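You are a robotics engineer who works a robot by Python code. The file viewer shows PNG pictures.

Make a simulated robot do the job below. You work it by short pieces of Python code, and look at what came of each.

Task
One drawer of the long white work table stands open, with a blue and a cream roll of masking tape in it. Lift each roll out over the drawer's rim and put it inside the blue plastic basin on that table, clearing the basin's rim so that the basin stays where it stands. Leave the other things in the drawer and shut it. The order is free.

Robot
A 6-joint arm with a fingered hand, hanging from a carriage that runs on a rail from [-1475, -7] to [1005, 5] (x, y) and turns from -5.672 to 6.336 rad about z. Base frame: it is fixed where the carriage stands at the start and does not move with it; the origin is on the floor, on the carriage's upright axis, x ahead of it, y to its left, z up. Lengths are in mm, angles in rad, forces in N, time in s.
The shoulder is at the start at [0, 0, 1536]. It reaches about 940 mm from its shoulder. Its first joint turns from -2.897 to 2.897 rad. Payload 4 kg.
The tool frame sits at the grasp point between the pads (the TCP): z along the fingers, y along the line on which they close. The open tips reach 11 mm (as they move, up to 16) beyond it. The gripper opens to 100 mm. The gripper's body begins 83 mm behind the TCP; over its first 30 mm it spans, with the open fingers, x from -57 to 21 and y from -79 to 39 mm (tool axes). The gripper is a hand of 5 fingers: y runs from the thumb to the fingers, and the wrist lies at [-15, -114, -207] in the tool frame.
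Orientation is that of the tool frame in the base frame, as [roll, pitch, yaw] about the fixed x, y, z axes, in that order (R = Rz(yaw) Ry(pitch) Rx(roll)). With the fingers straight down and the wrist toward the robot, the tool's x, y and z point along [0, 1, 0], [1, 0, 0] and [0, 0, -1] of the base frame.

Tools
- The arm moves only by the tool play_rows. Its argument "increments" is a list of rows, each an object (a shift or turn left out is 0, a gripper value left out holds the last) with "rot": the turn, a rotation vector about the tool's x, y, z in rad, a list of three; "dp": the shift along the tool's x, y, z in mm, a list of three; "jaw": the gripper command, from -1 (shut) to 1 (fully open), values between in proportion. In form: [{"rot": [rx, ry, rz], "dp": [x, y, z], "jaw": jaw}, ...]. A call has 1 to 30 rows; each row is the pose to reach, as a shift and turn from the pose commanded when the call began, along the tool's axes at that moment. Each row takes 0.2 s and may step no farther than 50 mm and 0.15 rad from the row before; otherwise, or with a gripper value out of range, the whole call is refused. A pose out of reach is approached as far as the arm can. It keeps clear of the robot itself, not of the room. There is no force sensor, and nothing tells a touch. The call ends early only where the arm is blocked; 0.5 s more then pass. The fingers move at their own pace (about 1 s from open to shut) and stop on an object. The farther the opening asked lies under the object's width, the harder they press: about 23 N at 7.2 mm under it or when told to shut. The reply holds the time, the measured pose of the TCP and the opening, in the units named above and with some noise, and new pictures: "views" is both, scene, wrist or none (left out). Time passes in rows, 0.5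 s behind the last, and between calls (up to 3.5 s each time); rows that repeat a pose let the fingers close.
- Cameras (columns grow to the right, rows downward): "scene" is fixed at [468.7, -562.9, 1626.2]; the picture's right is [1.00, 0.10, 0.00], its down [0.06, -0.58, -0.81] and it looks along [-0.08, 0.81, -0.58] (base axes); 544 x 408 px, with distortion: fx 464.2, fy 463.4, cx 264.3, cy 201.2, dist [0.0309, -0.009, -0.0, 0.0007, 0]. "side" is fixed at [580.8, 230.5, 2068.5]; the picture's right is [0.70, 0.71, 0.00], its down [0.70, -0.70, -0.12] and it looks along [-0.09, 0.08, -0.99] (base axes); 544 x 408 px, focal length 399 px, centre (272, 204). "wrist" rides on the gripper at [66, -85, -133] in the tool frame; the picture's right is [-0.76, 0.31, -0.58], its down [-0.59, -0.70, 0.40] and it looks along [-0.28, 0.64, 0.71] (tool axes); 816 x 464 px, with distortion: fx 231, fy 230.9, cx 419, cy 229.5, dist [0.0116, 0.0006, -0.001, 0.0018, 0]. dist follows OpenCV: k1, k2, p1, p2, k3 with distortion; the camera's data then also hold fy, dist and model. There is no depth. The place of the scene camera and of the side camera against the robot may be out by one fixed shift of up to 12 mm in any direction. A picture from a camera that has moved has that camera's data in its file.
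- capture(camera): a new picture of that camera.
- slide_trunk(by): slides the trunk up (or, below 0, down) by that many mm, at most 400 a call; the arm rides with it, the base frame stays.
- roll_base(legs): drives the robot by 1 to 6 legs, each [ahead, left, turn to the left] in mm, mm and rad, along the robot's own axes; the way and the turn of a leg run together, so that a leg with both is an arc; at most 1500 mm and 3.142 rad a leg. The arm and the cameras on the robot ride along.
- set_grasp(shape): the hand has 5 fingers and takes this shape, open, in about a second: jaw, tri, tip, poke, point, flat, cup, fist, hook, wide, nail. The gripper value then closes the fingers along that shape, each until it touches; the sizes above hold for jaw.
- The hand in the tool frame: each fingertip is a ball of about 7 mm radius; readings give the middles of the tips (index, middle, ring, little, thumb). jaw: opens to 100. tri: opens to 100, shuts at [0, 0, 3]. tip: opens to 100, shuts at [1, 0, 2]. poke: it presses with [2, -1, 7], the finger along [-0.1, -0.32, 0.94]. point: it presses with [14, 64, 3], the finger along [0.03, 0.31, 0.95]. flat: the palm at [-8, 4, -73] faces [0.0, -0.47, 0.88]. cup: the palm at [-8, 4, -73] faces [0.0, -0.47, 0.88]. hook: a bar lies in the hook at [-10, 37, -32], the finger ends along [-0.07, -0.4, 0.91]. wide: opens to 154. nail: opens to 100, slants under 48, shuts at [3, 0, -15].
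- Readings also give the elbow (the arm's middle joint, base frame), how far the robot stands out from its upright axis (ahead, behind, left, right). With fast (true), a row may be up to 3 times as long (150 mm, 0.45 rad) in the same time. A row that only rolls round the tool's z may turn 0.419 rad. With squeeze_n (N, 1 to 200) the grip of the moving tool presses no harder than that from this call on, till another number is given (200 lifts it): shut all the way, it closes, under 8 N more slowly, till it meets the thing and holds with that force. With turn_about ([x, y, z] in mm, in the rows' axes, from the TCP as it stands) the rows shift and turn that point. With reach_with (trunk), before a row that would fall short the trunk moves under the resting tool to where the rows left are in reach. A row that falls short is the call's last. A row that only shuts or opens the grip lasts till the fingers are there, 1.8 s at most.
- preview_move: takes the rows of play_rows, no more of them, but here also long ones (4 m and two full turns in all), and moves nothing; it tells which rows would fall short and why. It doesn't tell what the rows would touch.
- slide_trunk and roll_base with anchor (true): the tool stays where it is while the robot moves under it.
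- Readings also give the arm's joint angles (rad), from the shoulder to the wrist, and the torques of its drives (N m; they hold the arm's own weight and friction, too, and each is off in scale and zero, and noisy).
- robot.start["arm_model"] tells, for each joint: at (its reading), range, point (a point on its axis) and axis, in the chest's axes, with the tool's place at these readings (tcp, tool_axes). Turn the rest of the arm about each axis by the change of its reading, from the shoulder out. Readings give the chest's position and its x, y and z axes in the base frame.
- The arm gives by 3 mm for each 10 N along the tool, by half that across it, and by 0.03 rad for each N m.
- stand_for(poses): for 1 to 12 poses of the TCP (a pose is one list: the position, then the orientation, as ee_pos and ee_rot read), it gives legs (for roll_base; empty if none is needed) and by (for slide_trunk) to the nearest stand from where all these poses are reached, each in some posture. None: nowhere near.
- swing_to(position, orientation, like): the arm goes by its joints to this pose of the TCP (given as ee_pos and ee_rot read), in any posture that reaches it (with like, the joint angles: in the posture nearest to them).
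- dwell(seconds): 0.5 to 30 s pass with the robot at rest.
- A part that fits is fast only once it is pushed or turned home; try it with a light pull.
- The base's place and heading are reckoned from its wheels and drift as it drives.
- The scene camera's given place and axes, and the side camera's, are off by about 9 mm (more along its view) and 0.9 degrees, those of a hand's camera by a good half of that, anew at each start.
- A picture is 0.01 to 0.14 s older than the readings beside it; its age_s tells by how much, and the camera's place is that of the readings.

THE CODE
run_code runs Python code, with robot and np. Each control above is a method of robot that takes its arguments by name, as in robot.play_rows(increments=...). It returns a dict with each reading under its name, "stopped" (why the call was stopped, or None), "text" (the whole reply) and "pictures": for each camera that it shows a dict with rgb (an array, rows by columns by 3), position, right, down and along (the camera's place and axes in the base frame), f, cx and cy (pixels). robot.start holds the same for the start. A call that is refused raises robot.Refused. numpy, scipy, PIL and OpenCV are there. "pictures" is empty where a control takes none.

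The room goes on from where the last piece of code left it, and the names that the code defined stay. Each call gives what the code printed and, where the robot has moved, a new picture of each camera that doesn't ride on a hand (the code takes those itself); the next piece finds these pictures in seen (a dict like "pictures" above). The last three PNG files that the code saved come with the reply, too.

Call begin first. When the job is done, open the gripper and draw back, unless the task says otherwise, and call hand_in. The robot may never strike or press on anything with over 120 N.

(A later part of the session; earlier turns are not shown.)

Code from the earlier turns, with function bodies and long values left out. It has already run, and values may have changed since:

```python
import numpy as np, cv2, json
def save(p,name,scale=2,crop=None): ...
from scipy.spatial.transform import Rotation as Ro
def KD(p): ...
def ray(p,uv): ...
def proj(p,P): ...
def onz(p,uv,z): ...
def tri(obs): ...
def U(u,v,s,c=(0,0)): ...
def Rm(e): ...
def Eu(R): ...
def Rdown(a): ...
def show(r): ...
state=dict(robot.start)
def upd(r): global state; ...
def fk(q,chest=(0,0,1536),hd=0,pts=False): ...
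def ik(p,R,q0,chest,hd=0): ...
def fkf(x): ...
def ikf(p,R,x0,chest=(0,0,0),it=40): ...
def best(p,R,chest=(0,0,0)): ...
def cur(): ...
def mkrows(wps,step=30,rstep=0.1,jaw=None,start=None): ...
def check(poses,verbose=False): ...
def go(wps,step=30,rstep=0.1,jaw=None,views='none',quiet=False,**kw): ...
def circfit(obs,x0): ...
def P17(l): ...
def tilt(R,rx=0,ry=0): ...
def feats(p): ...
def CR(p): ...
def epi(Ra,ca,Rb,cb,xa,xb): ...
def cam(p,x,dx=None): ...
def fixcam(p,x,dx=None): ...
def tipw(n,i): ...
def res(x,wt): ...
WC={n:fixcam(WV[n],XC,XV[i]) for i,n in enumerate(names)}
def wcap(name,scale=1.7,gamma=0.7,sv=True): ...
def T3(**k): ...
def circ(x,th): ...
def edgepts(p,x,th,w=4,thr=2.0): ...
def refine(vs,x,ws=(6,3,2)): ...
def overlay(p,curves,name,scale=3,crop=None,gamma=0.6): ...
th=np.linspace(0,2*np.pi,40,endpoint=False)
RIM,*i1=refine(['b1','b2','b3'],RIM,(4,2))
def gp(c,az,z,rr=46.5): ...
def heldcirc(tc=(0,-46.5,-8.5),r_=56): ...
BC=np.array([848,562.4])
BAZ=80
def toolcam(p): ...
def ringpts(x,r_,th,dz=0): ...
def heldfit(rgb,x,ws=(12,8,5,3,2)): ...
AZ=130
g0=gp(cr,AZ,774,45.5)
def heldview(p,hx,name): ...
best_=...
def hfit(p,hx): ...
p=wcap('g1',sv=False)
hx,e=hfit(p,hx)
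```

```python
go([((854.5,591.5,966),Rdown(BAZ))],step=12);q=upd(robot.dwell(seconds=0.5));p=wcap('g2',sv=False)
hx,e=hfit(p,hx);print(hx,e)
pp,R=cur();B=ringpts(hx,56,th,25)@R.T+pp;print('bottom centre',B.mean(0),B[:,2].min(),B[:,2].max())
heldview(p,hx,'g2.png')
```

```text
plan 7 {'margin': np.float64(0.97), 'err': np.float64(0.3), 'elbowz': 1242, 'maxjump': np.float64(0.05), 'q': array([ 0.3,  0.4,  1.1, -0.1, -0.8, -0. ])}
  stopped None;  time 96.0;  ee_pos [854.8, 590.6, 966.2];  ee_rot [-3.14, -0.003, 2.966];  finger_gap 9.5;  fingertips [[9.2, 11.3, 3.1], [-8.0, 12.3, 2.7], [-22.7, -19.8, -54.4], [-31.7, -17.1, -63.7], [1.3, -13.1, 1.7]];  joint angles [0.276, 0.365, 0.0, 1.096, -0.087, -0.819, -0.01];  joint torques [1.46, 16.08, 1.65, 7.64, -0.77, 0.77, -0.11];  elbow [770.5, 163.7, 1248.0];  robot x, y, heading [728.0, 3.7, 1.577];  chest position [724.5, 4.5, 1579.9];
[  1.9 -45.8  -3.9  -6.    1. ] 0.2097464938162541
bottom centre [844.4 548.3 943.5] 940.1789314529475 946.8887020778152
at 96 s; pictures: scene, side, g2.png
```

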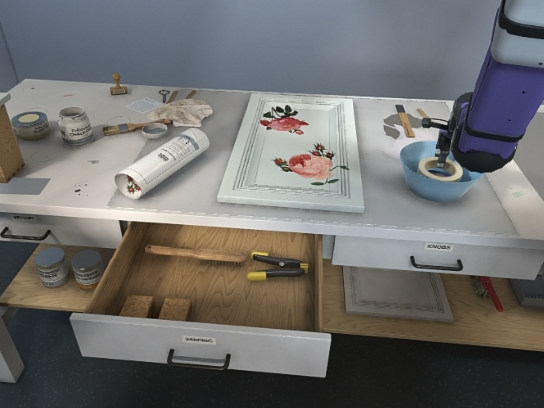

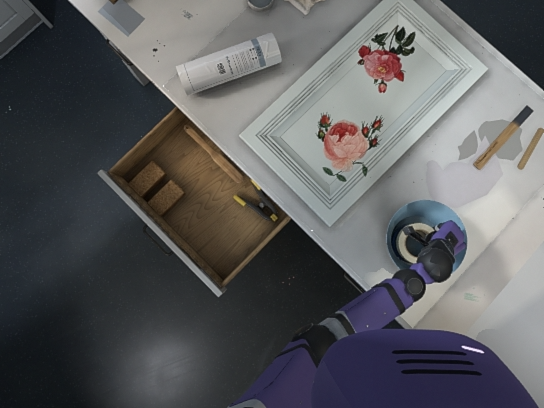

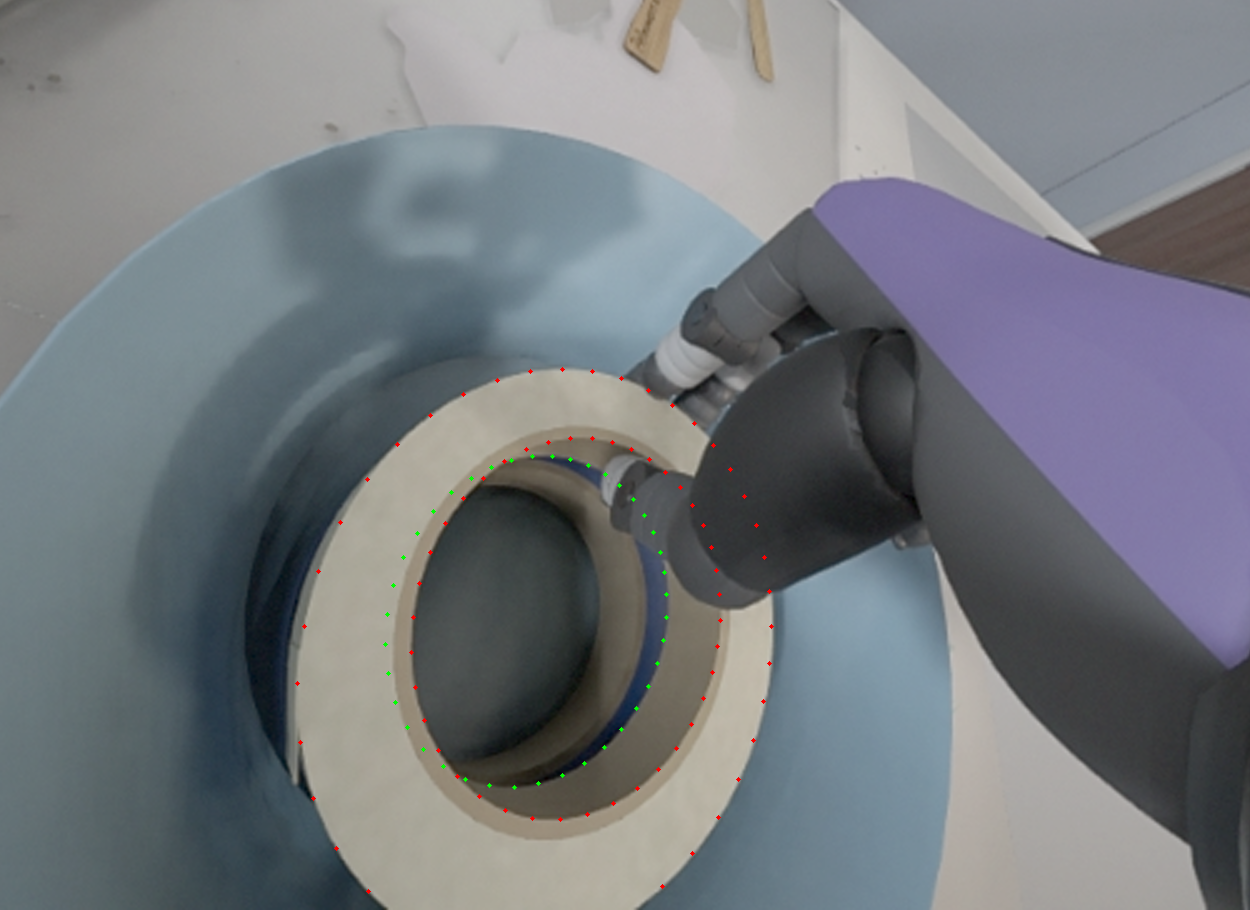

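```python
go([((854.5,591,947.5),Rdown(BAZ))],step=5);p=wcap('g3',sv=False);print(hfit(p,hx))
q=upd(robot.play_rows(increments=[{'jaw':j} for j in (-0.7,-0.55,-0.42,-0.35,-0.35)]));show(q)
p=wcap('g4',sv=False);hx,e=hfit(p,hx);pp,R=cur();print(hx,e,'roll top centre',R@hx[:3]+pp)
go([((854.5,591,975),Rdown(BAZ))],step=8,quiet=True)
go([((854.5,591,1050),Rdown(BAZ))],step=25,quiet=True);wcap('h1',sv=False)
go([((900,560,1080),Rdown(75))],quiet=True);p=wcap('h2',sv=False)
go([((790,540,1080),Rdown(88))],quiet=True);wcap('h3',sv=False)
RIM2,*i1=refine(['h1','h2','h3'],RIM,(5,3,2));print(RIM,RIM2,i1)
C2,*i1=refine(['h1','h2','h3'],[844,548.5,952,55.8],(4,2));print(C2,i1)
overlay(p,[(circ(RIM,th),(0,255,0)),(circ(C2,th),(255,0,0))],'h2.png',2.5,(50,130,550,464))
```

```text
plan 4 {'margin': np.float64(0.98), 'err': np.float64(0.1), 'elbowz': 1247, 'maxjump': np.float64(0.02), 'q': array([ 0.3,  0.4,  1. , -0.1, -0.8, -0. ])}
  stopped None;  time 97.7;  ee_pos [853.7, 590.5, 947.5];  ee_rot [-3.138, -0.003, 2.966];  finger_gap 9.6;  fingertips [[10.1, 11.1, 2.6], [-11.1, 12.7, 3.7], [-22.7, -19.8, -54.4], [-31.7, -17.1, -63.7], [0.3, -12.1, 2.1]];  joint angles [0.274, 0.382, 0.0, 1.012, -0.08, -0.756, -0.017];  joint torques [0.72, 16.93, 1.74, 6.88, -0.86, 0.83, -0.23];  elbow [767.7, 168.9, 1249.3];  robot x, y, heading [728.0, 3.7, 1.577];  chest position [724.5, 4.5, 1579.8];
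(array([  1.3, -44.9,  -5.8,  -1.9,   1.1]), np.float64(0.1440039664473347))
  stopped None;  time 100.0;  ee_pos [853.5, 591.2, 949.9];  ee_rot [-3.138, -0.003, 2.966];  finger_gap 33.8;  fingertips [[7.8, 24.1, 3.7], [-9.1, 22.8, 3.5], [-22.7, -16.0, -40.7], [-32.5, -16.6, -48.6], [-0.5, -24.3, 3.7]];  joint angles [0.274, 0.382, 0.0, 1.018, -0.08, -0.759, -0.017];  joint torques [1.73, 16.29, 1.72, 7.1, -0.81, 0.78, -0.24];  elbow [770.9, 166.7, 1250.1];  robot x, y, heading [728.0, 3.7, 1.577];  chest position [724.5, 4.5, 1579.8];
[  1.5 -44.8  -3.5   0.    0.3] 0.16689809682067536 roll top centre [844.3 547.4 953.6]
[847.7 562.4 983.  110.1] [847.1 562.3 985.9 109. ] [101, np.float64(0.3428213307734893)]
[843.5 546.2 953.8  56.1] [137, np.float64(0.32387675760980983)]
at 105 s; pictures: scene, side, h2.png
```

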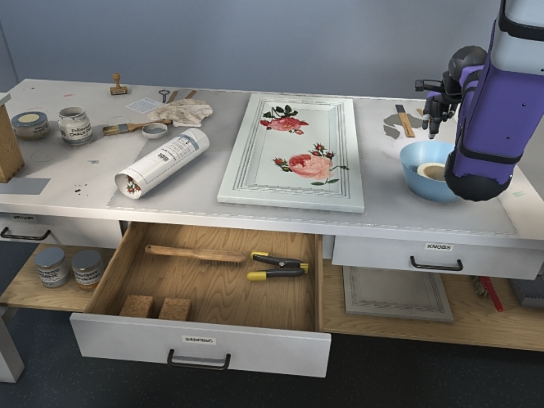

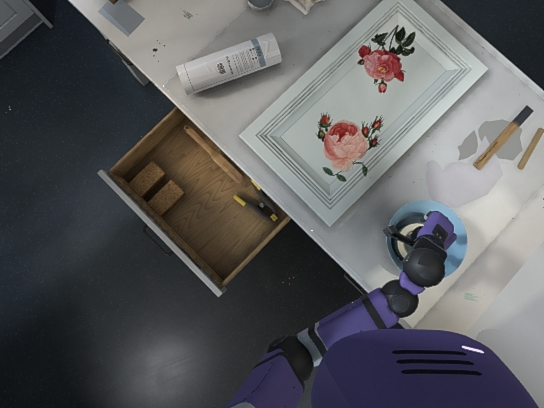

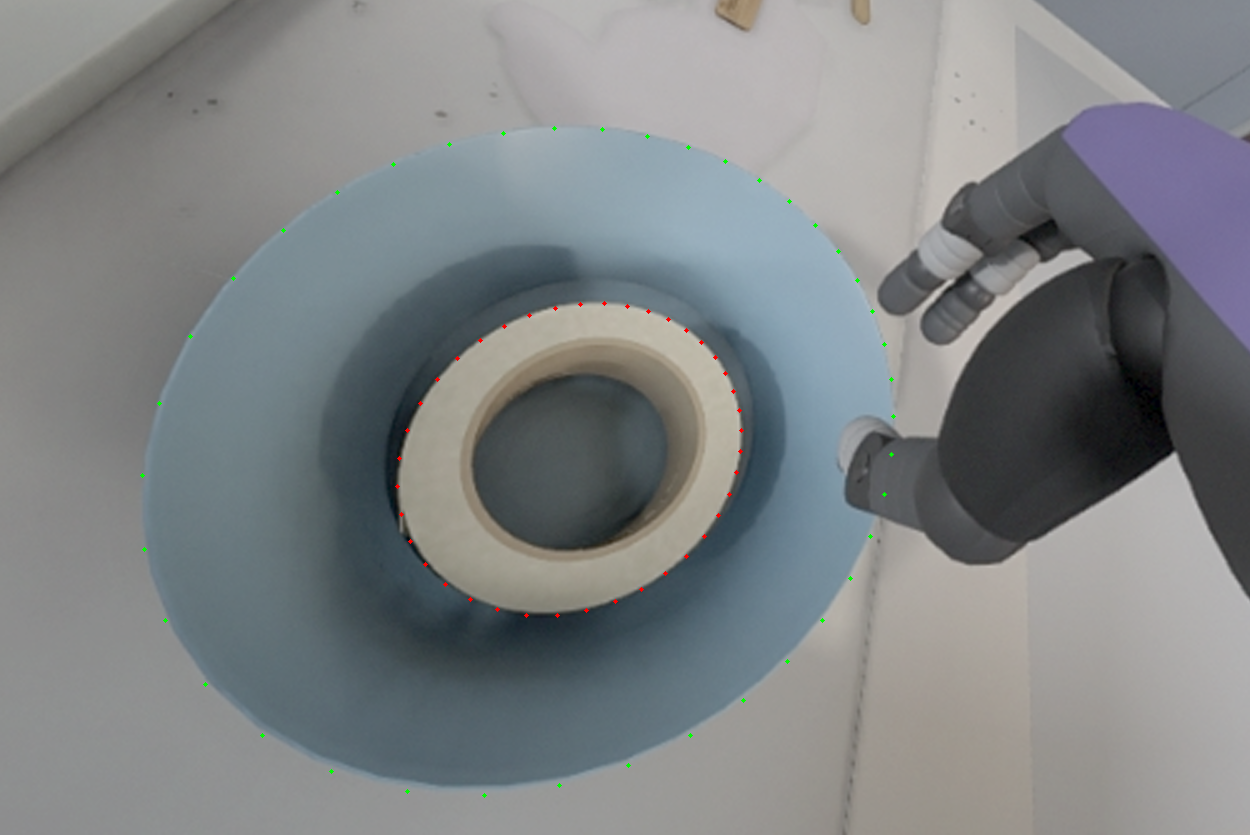

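```python
print('handle R',T3(a2=(166,465),a7=(103,548),a8=(398,485),a9=(290,440)))
print('handle L',T3(a2=(220,299),a7=(226,353),a8=(428,355),a9=(326,272)))
print('left drawer handle',T3(a1=(493,42),a2=(632,65),a3=(631,89),a9=(675,55)),T3(a1=(501,95),a2=(639,110),a3=(641,146),a9=(685,99)))
for n,l in [('a2',[(125,788),(250,330),(215,788),(320,260)]),('a9',[(314,788),(400,150),(390,788),(440,150)])]:
    print(n,'front top edges',[onz(WC[n],U(*uv,1.7),858) for uv in l])
for n,l in [('a1',[(672,788),(560,170)]),('a2',[(757,325),(703,130)])]:
    print(n,'table edge top',[onz(WC[n],U(*uv,1.7),897) for uv in l])
for cx in [400,450,500,550,600]:
  for cz in [1540,1580,1620]:
    o_=[]
    for az,tl in [(90,0),(90,-0.2),(105,0),(120,0)]:
        x=np.array([-1.6,-0.4,1.5,1,-0.7,0]);ms=[];H=Ro.from_euler('z',1.577).as_matrix()
        for y in np.arange(-70,330,20):
            x,e,m=ikf(H.T@(np.array([275,y,765])-[cx,4,cz]),H.T@tilt(Rdown(az),tl),x);ms.append(m if e<2 else -1)
        o_.append(f'{az},{tl}: {min(ms):.2f} (end {ms[-1]:.2f})')
    print(cx,cz,*o_)
```

```text
handle R (array([336.1,   4. , 776.4]), [1.6, 0.4, 1.1, 0.4])
handle L (array([236.3,   8. , 790.5]), [0.6, 0.2, 1.1, 0.6])
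left drawer handle (array([-311.8,  351.9,  785.8]), [0.4, 0.6, 1.2, 0.7]) (array([-202.6,  352.1,  784.7]), [1.5, 1.5, 3.6, 1.4])
a2 front top edges [array([465.1,  39.7, 858. ]), array([292.2,  39.2, 858. ]), array([474. ,  59.3, 858. ]), array([243.3,  57.6, 858. ])]
a9 front top edges [array([474. ,  39.5, 858. ]), array([192.4,  38.2, 858. ]), array([482.1,  58.1, 858. ]), array([180.8,  56.1, 858. ])]
a1 table edge top [array([539.1, 361.5, 897. ]), array([ 43.8, 362.9, 897. ])]
a2 table edge top [array([249.3, 356.6, 897. ]), array([-16.9, 353. , 897. ])]
400 1540 90,0: -1.00 (end 0.95) 90,-0.2: -1.00 (end 0.84) 105,0: -1.00 (end 0.92) 120,0: -1.00 (end -1.00)
400 1580 90,0: -1.00 (end 0.95) 90,-0.2: -1.00 (end 0.76) 105,0: -1.00 (end 1.00) 120,0: -1.00 (end -1.00)
400 1620 90,0: 0.07 (end 0.58) 90,-0.2: -1.00 (end -1.00) 105,0: -1.00 (end 0.66) 120,0: -1.00 (end 0.62)
450 1540 90,0: 0.12 (end 0.92) 90,-0.2: 0.08 (end 0.72) 105,0: 0.01 (end 0.99) 120,0: -1.00 (end 0.98)
450 1580 90,0: 0.18 (end 0.84) 90,-0.2: -1.00 (end -1.00) 105,0: 0.06 (end 0.92) 120,0: -1.00 (end 0.94)
450 1620 90,0: -1.00 (end -1.00) 90,-0.2: -1.00 (end -1.00) 105,0: 0.13 (end 0.53) 120,0: 0.01 (end 0.55)
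500 1540 90,0: 0.21 (end 0.84) 90,-0.2: 0.06 (end 0.66) 105,0: 0.22 (end 1.07) 120,0: 0.15 (end 1.05)
500 1580 90,0: 0.35 (end 0.68) 90,-0.2: -1.00 (end -1.00) 105,0: 0.26 (end 0.81) 120,0: 0.19 (end 0.86)
500 1620 90,0: -1.00 (end -1.00) 90,-0.2: -1.00 (end -1.00) 105,0: -1.00 (end -1.00) 120,0: -1.00 (end -1.00)
550 1540 90,0: 0.30 (end 0.80) 90,-0.2: -1.00 (end -1.00) 105,0: 0.31 (end 0.96) 120,0: 0.35 (end 1.02)
550 1580 90,0: -1.00 (end -1.00) 90,-0.2: -1.00 (end -1.00) 105,0: 0.38 (end 0.62) 120,0: 0.38 (end 0.72)
550 1620 90,0: -1.00 (end -1.00) 90,-0.2: -1.00 (end -1.00) 105,0: -1.00 (end -1.00) 120,0: -1.00 (end -1.00)
600 1540 90,0: 0.27 (end 0.58) 90,-0.2: -1.00 (end -1.00) 105,0: 0.41 (end 0.78) 120,0: 0.44 (end 0.88)
600 1580 90,0: -1.00 (end -1.00) 90,-0.2: -1.00 (end -1.00) 105,0: -1.00 (end -1.00) 120,0: 0.32 (end 0.48)
600 1620 90,0: -1.00 (end -1.00) 90,-0.2: -1.00 (end -1.00) 105,0: -1.00 (end -1.00) 120,0: -1.00 (end -1.00)
at 105 s; pictures: none, as the robot has not moved
```

```python
go([((560,400,1050),Rdown(112)),((380,150,1000),Rdown(155)),((340,-130,960),Rdown(195))],step=40)
q=upd(robot.set_grasp(shape='fist'));show(q)
q=upd(robot.play_rows(increments=[{'jaw':-1}]*2));show(q)
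wcap('i1')
go([((340,-140,800),Rdown(180))],step=30);wcap('i2')
```

```text
plan 23 {'margin': np.float64(0.53), 'err': np.float64(0.1), 'elbowz': 1207, 'maxjump': np.float64(0.12), 'q': array([-1.9, -0.2,  1.8,  0.1, -0.9,  0. ])}
  stopped None;  time 110.1;  ee_pos [337.4, -131.0, 959.8];  ee_rot [-3.138, 0.004, -1.306];  finger_gap 34.1;  fingertips [[8.7, 23.3, 4.5], [-9.2, 23.8, 4.1], [-22.7, -16.0, -40.7], [-32.5, -16.6, -48.6], [-0.5, -24.3, 3.7]];  joint angles [-1.894, -0.185, 0.0, 1.744, 0.066, -0.916, -0.003];  joint torques [2.05, 5.4, 1.52, 7.21, -0.87, 0.9, -0.19];  elbow [750.5, 13.3, 1204.5];  robot x, y, heading [728.0, 3.7, 1.577];  chest position [724.5, 4.5, 1579.8];
  stopped None;  time 111.7;  ee_pos [337.5, -130.6, 959.9];  ee_rot [-3.139, 0.002, -1.307];  finger_gap 0.0;  fingertips [[4.1, -14.9, -41.0], [-10.0, -18.2, -42.7], [-24.0, -20.5, -45.9], [-36.5, -16.9, -46.0], [21.0, 20.0, -17.4]];  joint angles [-1.892, -0.185, 0.0, 1.745, 0.065, -0.916, -0.002];  joint torques [1.3, 5.87, 1.65, 7.66, -0.85, 0.79, -0.24];  elbow [750.5, 13.3, 1204.5];  robot x, y, heading [728.0, 3.7, 1.577];  chest position [724.5, 4.5, 1579.8];
  stopped None;  time 112.3;  ee_pos [337.5, -130.6, 959.8];  ee_rot [-3.139, 0.002, -1.307];  finger_gap 0.0;  fingertips [[4.7, -16.1, -44.4], [-10.0, -19.6, -45.3], [-23.0, -22.4, -50.4], [-34.3, -20.6, -54.8], [20.8, 16.8, -16.8]];  joint angles [-1.892, -0.185, 0.0, 1.745, 0.065, -0.916, -0.002];  joint torques [1.95, 6.12, 1.69, 7.75, -0.85, 0.8, -0.2];  elbow [750.5, 13.3, 1204.5];  robot x, y, heading [728.0, 3.7, 1.577];  chest position [724.5, 4.5, 1579.8];
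plan 6 {'margin': np.float64(0.76), 'err': np.float64(0.0), 'elbowz': 1207, 'maxjump': np.float64(0.17), 'q': array([-2.1,  0. ,  1. ,  0.3, -0.4,  0.3])}
  stopped None;  time 114.0;  ee_pos [340.2, -139.4, 799.6];  ee_rot [-3.14, -0.002, -1.571];  finger_gap 0.0;  fingertips [[4.7, -16.1, -44.4], [-10.0, -19.6, -45.3], [-23.0, -22.4, -50.4], [-34.2, -19.4, -55.3], [20.8, 16.8, -16.8]];  joint angles [-2.091, 0.017, 0.0, 0.997, 0.333, -0.417, 0.297];  joint torques [1.51, 7.93, 1.67, 5.85, -0.44, 0.68, -0.26];  elbow [686.7, -17.5, 1211.0];  robot x, y, heading [728.0, 3.7, 1.577];  chest position [724.5, 4.5, 1579.9];
at 114 s; pictures: scene, side, i1.png, i2.png
```

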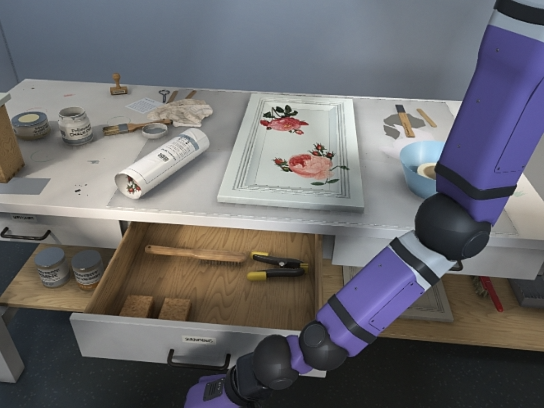

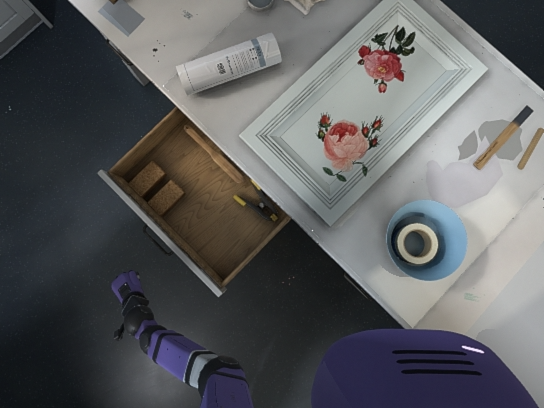

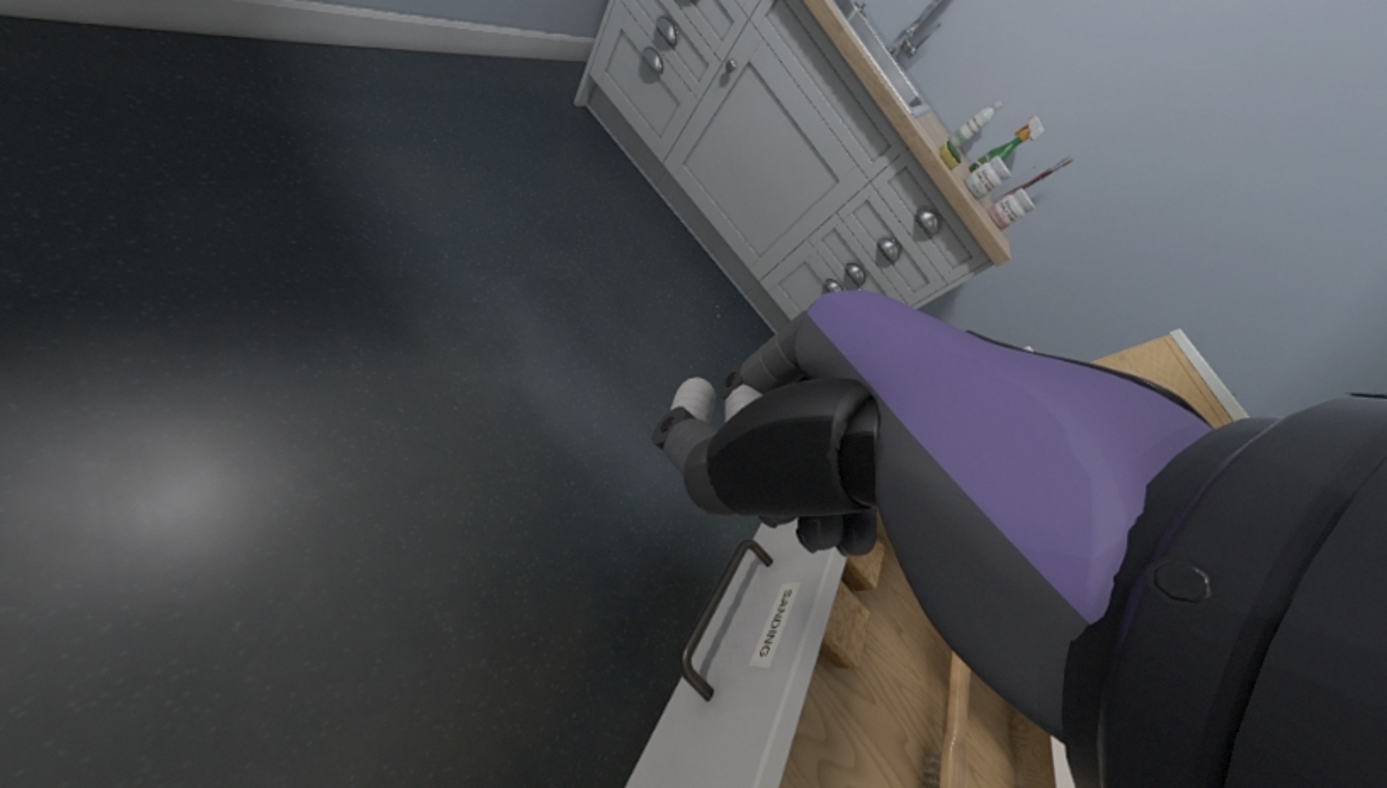

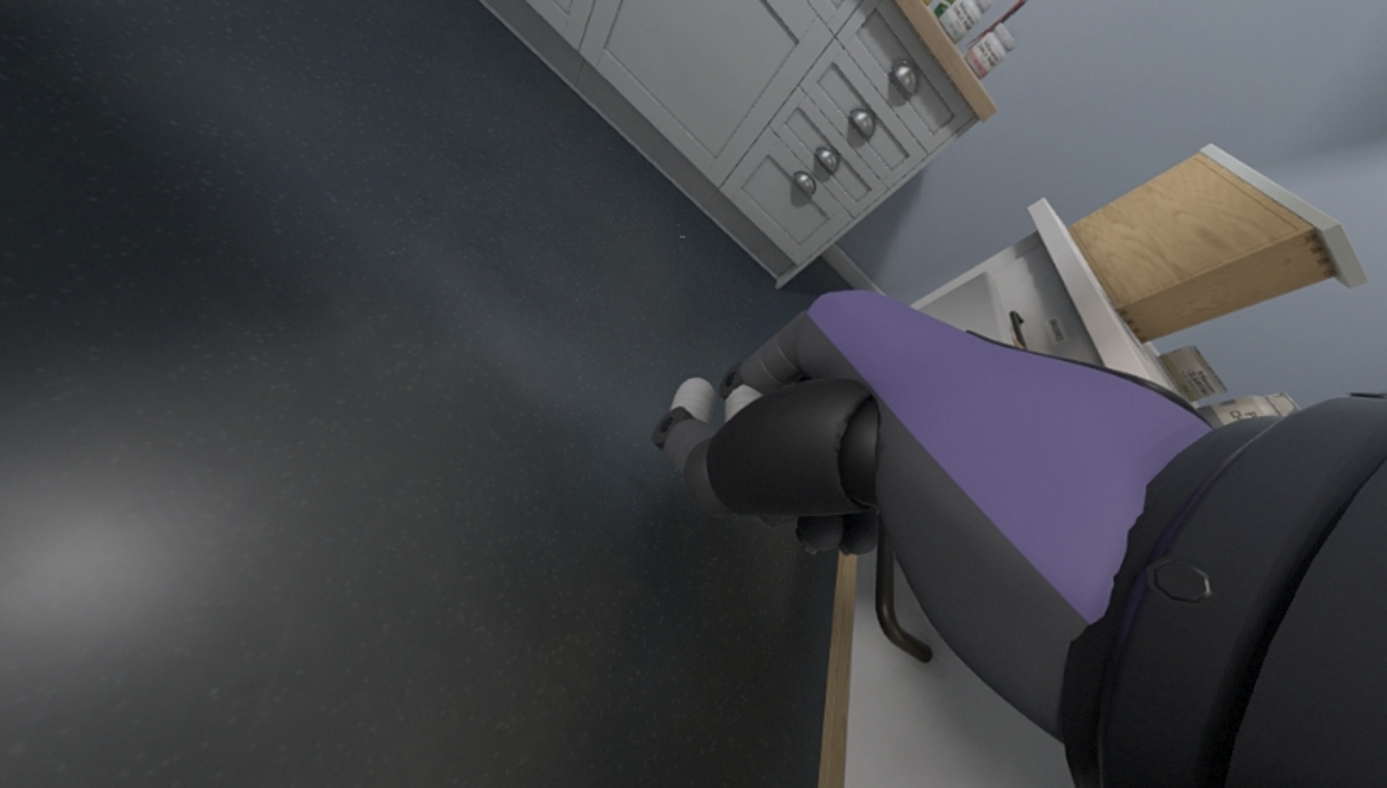

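```python
print('handle foot R',T3(i1=(706,693),i2=(925,655)))
q=upd(robot.roll_base(legs=[[0,180,0]]));show(q)
q=upd(robot.slide_trunk(by=-50));show(q)
np.set_printoptions(precision=2)
wps=[((230,-120,746),Rdown(140)),((270,-80,745),Rdown(95)),((270,310,745),Rdown(95))]
print(check(mkrows(wps)[1],True))
```

```text
handle foot R (array([347. ,  33.6, 788.9]), [0.3, 0.3])
  stopped None;  time 115.7;  ee_pos [162.7, -139.2, 799.9];  ee_rot [-3.138, -0.002, -1.573];  finger_gap 0.0;  fingertips [[4.7, -16.1, -44.4], [-10.0, -19.6, -45.3], [-23.0, -22.4, -50.4], [-34.2, -19.4, -55.3], [20.8, 16.8, -16.8]];  joint angles [-2.089, 0.016, 0.0, 1.0, 0.333, -0.419, 0.295];  joint torques [1.38, 8.54, 1.64, 5.53, -0.33, 0.83, -0.19];  elbow [510.2, -19.3, 1208.9];  robot x, y, heading [548.8, 3.4, 1.581];  chest position [546.6, 3.0, 1579.9];
  stopped None;  time 116.8;  ee_pos [161.2, -138.7, 750.3];  ee_rot [-3.138, -0.002, -1.573];  finger_gap 0.0;  fingertips [[4.7, -16.1, -44.4], [-10.0, -19.6, -45.3], [-23.0, -22.4, -50.4], [-34.2, -19.4, -55.3], [20.8, 16.8, -16.8]];  joint angles [-2.089, 0.017, 0.0, 0.997, 0.333, -0.415, 0.295];  joint torques [1.18, 8.05, 1.59, 5.22, -0.64, 0.9, -0.22];  elbow [506.8, -16.8, 1158.6];  robot x, y, heading [547.3, 3.0, 1.576];  chest position [546.7, 2.0, 1531.4];
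[ 171.03 -136.03  749.69] [-2.15  0.01  0.99  0.43 -0.44  0.39] 0.0 0.71 [ 512.22  -20.92 1160.69]
[ 180.86 -133.36  749.07] [-2.22  0.01  0.98  0.53 -0.47  0.48] 0.0 0.64 [ 513.91  -23.18 1160.68]
[ 190.69 -130.69  748.46] [-2.29  0.02  0.97  0.63 -0.51  0.58] 0.0 0.58 [ 514.01  -26.61 1160.92]
[ 200.51 -128.01  747.84] [-2.35  0.03  0.94  0.71 -0.56  0.67] 0.0 0.52 [ 512.94  -31.25 1161.41]
[ 210.34 -125.34  747.23] [-2.4   0.04  0.91  0.79 -0.6   0.76] 0.0 0.46 [ 511.07  -36.98 1162.14]
[ 220.17 -122.67  746.61] [-2.44  0.06  0.87  0.85 -0.65  0.84] 0.0 0.42 [ 508.66  -43.61 1163.14]
[ 230. -120.  746.] [-2.48  0.08  0.83  0.91 -0.7   0.93] 0.0 0.38 [ 505.94  -50.89 1164.41]
[ 235.   -115.    745.88] [-2.49  0.1   0.79  0.95 -0.75  1.  ] 0.0 0.37 [ 501.19  -58.44 1166.14]
[ 240.   -110.    745.75] [-2.5   0.13  0.75  0.98 -0.79  1.07] 0.0 0.36 [ 496.15  -65.92 1168.12]
[ 245.   -105.    745.62] [-2.5   0.15  0.71  1.   -0.84  1.14] 0.0 0.36 [ 490.85  -73.09 1170.31]
[ 250.  -100.   745.5] [-2.49  0.18  0.67  1.02 -0.88  1.21] 0.0 0.37 [ 485.34  -79.76 1172.66]
[255.   -95.   745.38] [-2.49  0.2   0.63  1.03 -0.92  1.28] 0.0 0.38 [ 479.67  -85.71 1175.09]
[260.   -90.   745.25] [-2.47  0.22  0.6   1.04 -0.97  1.36] 0.0 0.39 [ 473.92  -90.77 1177.51]
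[265.   -85.   745.12] [-2.46  0.24  0.57  1.03 -1.01  1.43] 0.0 0.41 [ 468.2   -94.77 1179.81]
[270. -80. 745.] [-2.44  0.26  0.54  1.03 -1.05  1.5 ] 0.0 0.42 [ 462.64  -97.58 1181.89]
[270. -50. 745.] [-2.38  0.19  0.64  1.07 -1.03  1.4 ] 0.0 0.4 [ 473.1   -75.07 1173.93]
[270. -20. 745.] [-2.3   0.13  0.72  1.09 -1.    1.32] 0.0 0.38 [ 482.79  -55.8  1168.48]
[270.  10. 745.] [-2.22  0.08  0.79  1.09 -0.96  1.24] 0.0 0.38 [ 491.99  -39.56 1164.77]
[270.  40. 745.] [-2.12  0.05  0.84  1.07 -0.91  1.17] 0.0 0.4 [ 500.5   -26.42 1162.35]
[270.  70. 745.] [-2.01  0.01  0.89  1.04 -0.86  1.09] 0.0 0.43 [ 507.85  -16.35 1160.87]
[270. 100. 745.] [-1.89 -0.01  0.92  1.   -0.8   1.02] 0.0 0.47 [ 513.38   -9.06 1160.04]
[270. 130. 745.] [-1.76 -0.02  0.94  0.95 -0.74  0.95] 0.0 0.52 [ 516.42   -3.9  1159.66]
[270. 160. 745.] [-1.63 -0.02  0.95  0.89 -0.69  0.87] 0.0 0.58 [ 516.45    0.17 1159.62]
[270. 190. 745.] [-1.5  -0.01  0.95  0.83 -0.63  0.8 ] 0.0 0.64 [ 513.27    4.37 1159.89]
[270. 220. 745.] [-1.37  0.01  0.94  0.76 -0.58  0.73] 0.0 0.7 [ 507.04    9.94 1160.58]
[270. 250. 745.] [-1.25  0.04  0.92  0.7  -0.54  0.67] 0.0 0.77 [ 498.19   17.91 1161.9 ]
[270. 280. 745.] [-1.14  0.08  0.87  0.64 -0.5   0.61] 0.0 0.83 [ 487.23   29.02 1164.15]
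[270. 310. 745.] [-1.04  0.12  0.82  0.58 -0.46  0.57] 0.0 0.78 [ 474.59   43.83 1167.82]
{'margin': np.float64(0.36), 'err': np.float64(0.0), 'elbowz': 1160, 'maxjump': np.float64(0.13), 'q': array([-1.04,  0.12,  0.82,  0.58, -0.46,  0.57])}
at 117 s; pictures: scene, side
```

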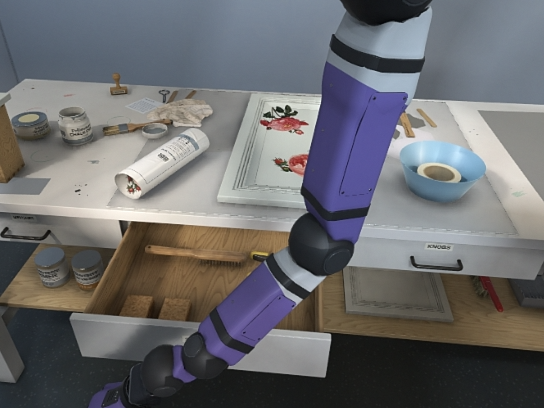

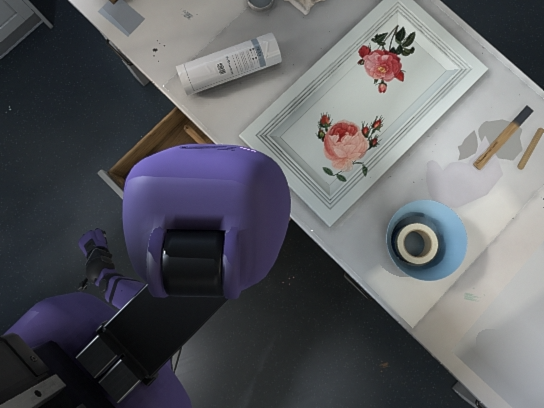

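```python
np.set_printoptions(precision=1)
PAZ=92;PZ=748
go([((230,-120,PZ),Rdown(140)),((270,-80,PZ),Rdown(PAZ))],step=25,rstep=0.09)
q=upd(robot.dwell(seconds=0.5));wcap('j1')
```

```text
plan 18 {'margin': np.float64(0.36), 'err': np.float64(0.0), 'elbowz': 1161, 'maxjump': np.float64(0.09), 'q': array([-2.4,  0.3,  0.5,  1. , -1.1,  1.5])}
  stopped None;  time 120.8;  ee_pos [271.4, -78.7, 746.7];  ee_rot [-3.138, -0.003, -3.11];  finger_gap 0.0;  fingertips [[4.7, -16.1, -44.4], [-10.0, -19.6, -45.3], [-23.0, -22.4, -50.4], [-34.2, -19.4, -55.3], [20.8, 16.8, -16.8]];  joint angles [-2.429, 0.265, 0.0, 0.539, 1.04, -1.08, 1.525];  joint torques [1.82, 11.03, 1.53, 2.91, 0.11, 0.06, -0.22];  elbow [460.8, -101.3, 1185.2];  robot x, y, heading [547.4, 3.0, 1.576];  chest position [546.8, 2.2, 1531.4];
at 121 s; pictures: scene, side, j1.png
```

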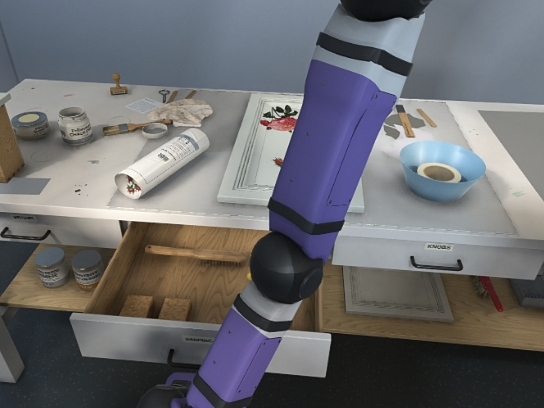

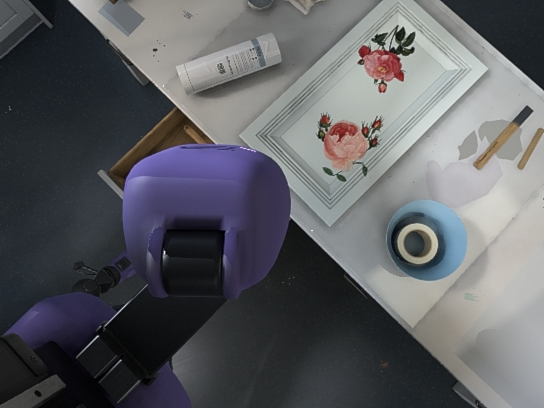

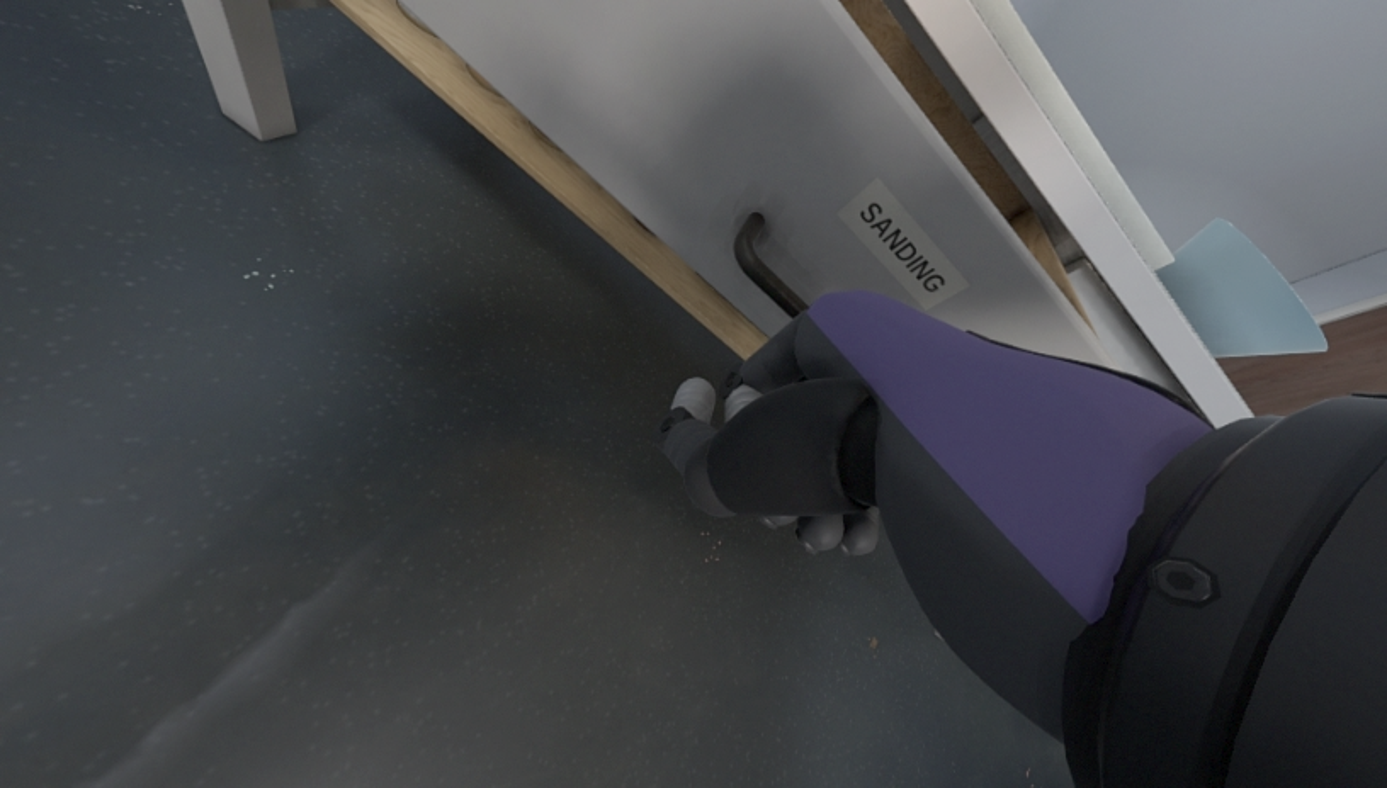

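```python
go([((270,-48,PZ),Rdown(PAZ))],step=8);q=upd(robot.dwell(seconds=0.5));wcap('j2')
go([((270,-28,PZ),Rdown(PAZ))],step=4,quiet=True)
go([((270,30,PZ),Rdown(PAZ))],step=8);q=upd(robot.dwell(seconds=0.5));wcap('j3')
```

```text
plan 4 {'margin': np.float64(0.38), 'err': np.float64(0.2), 'elbowz': 1175, 'maxjump': np.float64(0.03), 'q': array([-2.4,  0.2,  0.6,  1.1, -1.1,  1.4])}
  stopped None;  time 122.5;  ee_pos [269.6, -49.8, 750.0];  ee_rot [3.138, -0.002, -3.109];  finger_gap 0.0;  fingertips [[4.7, -16.1, -44.4], [-10.0, -19.6, -45.3], [-23.0, -22.4, -50.4], [-34.2, -19.4, -55.3], [20.8, 16.8, -16.8]];  joint angles [-2.37, 0.206, 0.0, 0.628, 1.096, -1.059, 1.415];  joint torques [1.63, 9.37, 1.79, 1.94, 0.28, 0.28, -0.24];  elbow [468.8, -79.1, 1174.9];  robot x, y, heading [547.4, 3.0, 1.576];  chest position [546.8, 2.0, 1531.4];
plan 8 {'margin': np.float64(0.36), 'err': np.float64(0.1), 'elbowz': 1164, 'maxjump': np.float64(0.02), 'q': array([-2.1,  0.1,  0.8,  1.1, -1. ,  1.2])}
  stopped None;  time 126.6;  ee_pos [270.4, 30.6, 747.2];  ee_rot [3.141, 0.01, -3.113];  finger_gap 0.0;  fingertips [[4.7, -16.1, -44.4], [-10.5, -19.2, -44.8], [-23.0, -22.4, -50.4], [-34.2, -19.4, -55.3], [20.8, 16.8, -16.8]];  joint angles [-2.143, 0.08, 0.0, 0.805, 1.1, -0.96, 1.203];  joint torques [2.2, 4.67, 1.26, 2.5, 0.56, 0.51, -0.14];  elbow [489.3, -35.8, 1165.9];  robot x, y, heading [547.4, 3.0, 1.576];  chest position [546.7, 1.6, 1531.4];
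at 127 s; pictures: scene, side, j2.png, j3.png
```

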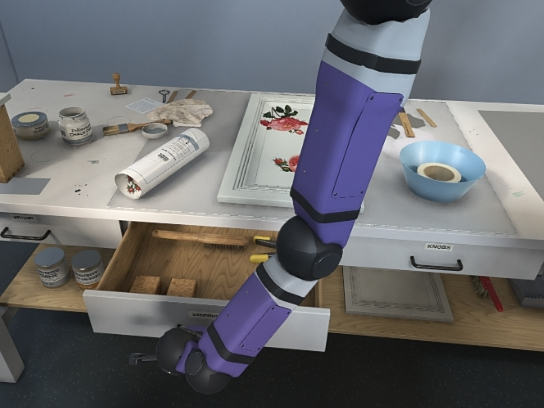

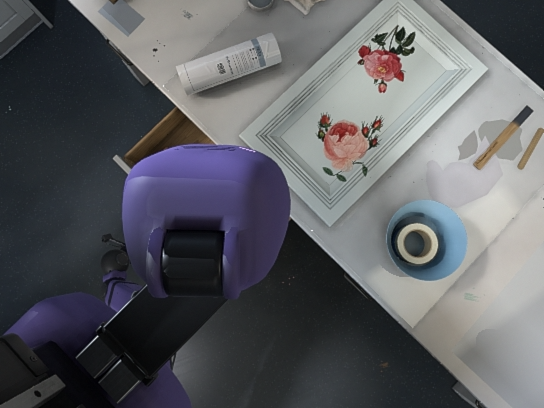

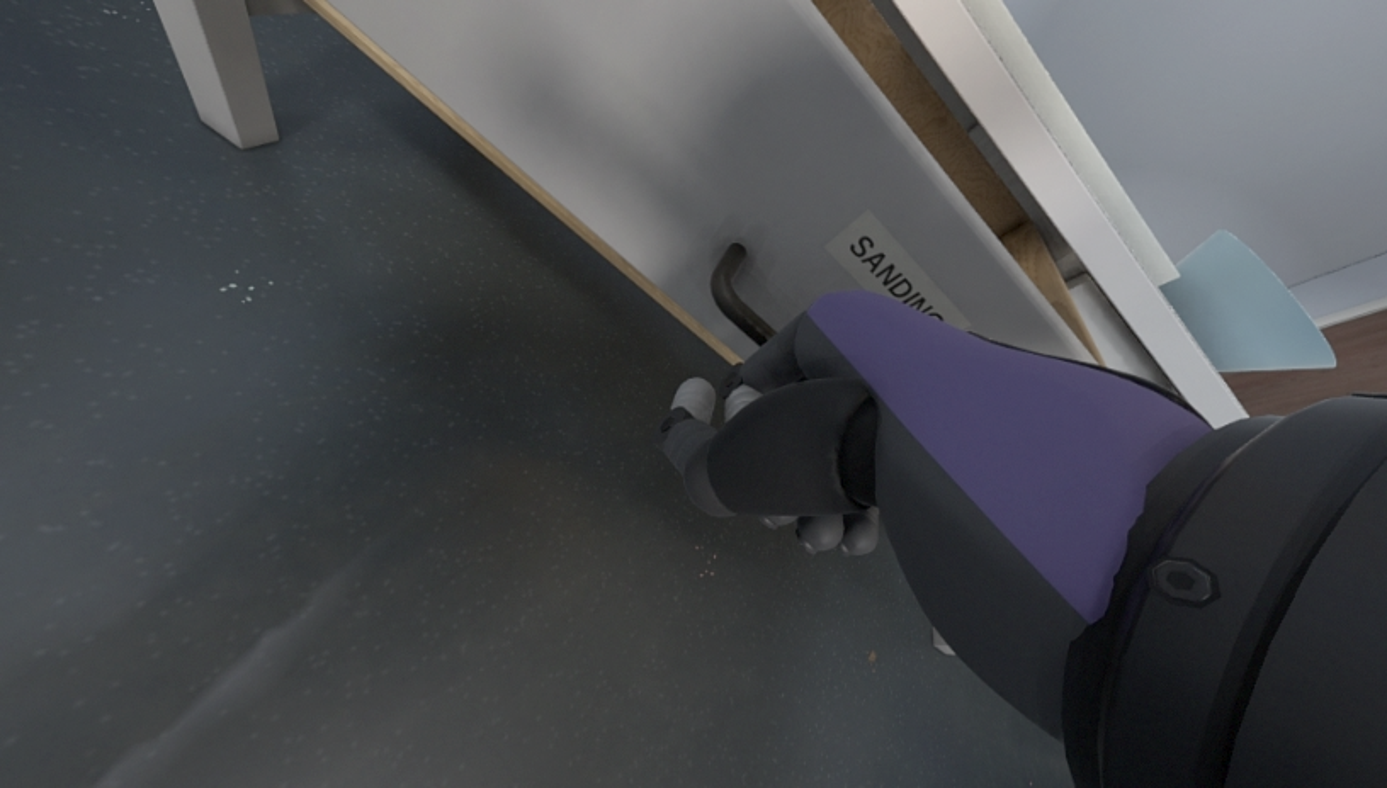

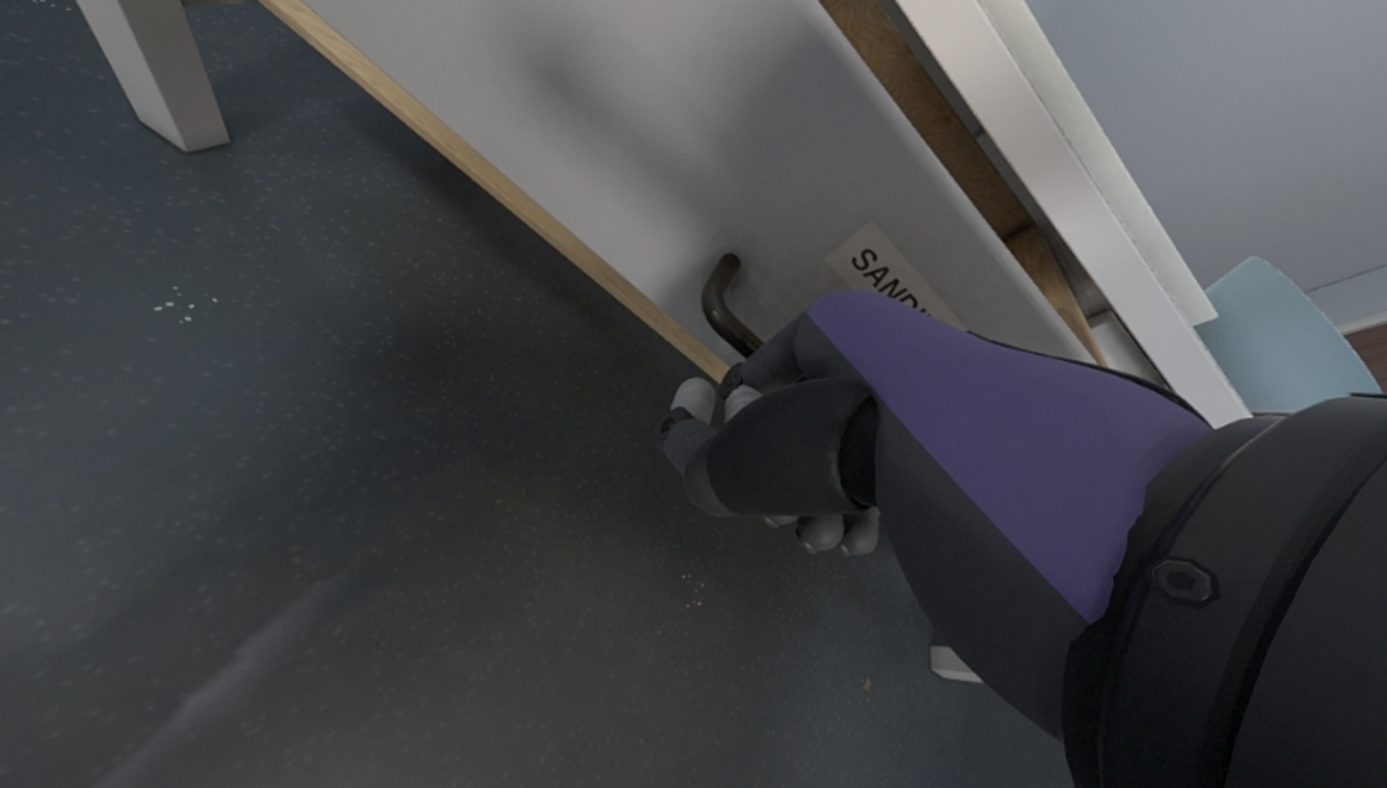

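```python
go([((270,268,PZ),Rdown(PAZ))],step=10);q=upd(robot.dwell(seconds=0.5));show(q);wcap('j4')
save(robot.capture(camera='scene')['pictures']['scene'],'sc.png',3,(0,170,460,340))
```

```text
plan 24 {'margin': np.float64(0.37), 'err': np.float64(0.2), 'elbowz': 1160, 'maxjump': np.float64(0.04), 'q': array([-1.2,  0.1,  0.9,  0.7, -0.5,  0.7])}
  stopped None;  time 132.4;  ee_pos [270.1, 267.1, 746.1];  ee_rot [-3.139, 0.004, -3.102];  finger_gap 0.0;  fingertips [[4.7, -16.1, -44.4], [-9.4, -18.3, -45.2], [-23.0, -22.4, -50.4], [-34.2, -19.4, -55.3], [20.8, 16.8, -16.8]];  joint angles [-1.201, 0.075, 0.0, 0.874, 0.698, -0.538, 0.668];  joint torques [2.72, 8.23, 1.7, 5.03, 0.16, 0.63, -0.28];  elbow [484.5, 23.8, 1163.0];  robot x, y, heading [547.4, 3.0, 1.576];  chest position [546.7, 1.8, 1531.4];
  stopped None;  time 132.9;  ee_pos [269.8, 267.4, 746.3];  ee_rot [-3.137, 0.002, -3.102];  finger_gap 0.0;  fingertips [[4.7, -16.1, -44.4], [-8.9, -19.2, -44.6], [-23.0, -22.4, -50.4], [-34.2, -19.4, -55.3], [20.8, 16.8, -16.8]];  joint angles [-1.199, 0.075, 0.0, 0.874, 0.696, -0.539, 0.667];  joint torques [2.65, 8.52, 1.59, 5.05, 0.27, 0.8, -0.21];  elbow [484.5, 23.8, 1163.0];  robot x, y, heading [547.3, 3.0, 1.576];  chest position [546.7, 1.8, 1531.4];
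at 133 s; pictures: scene, side, j4.png, sc.png
```

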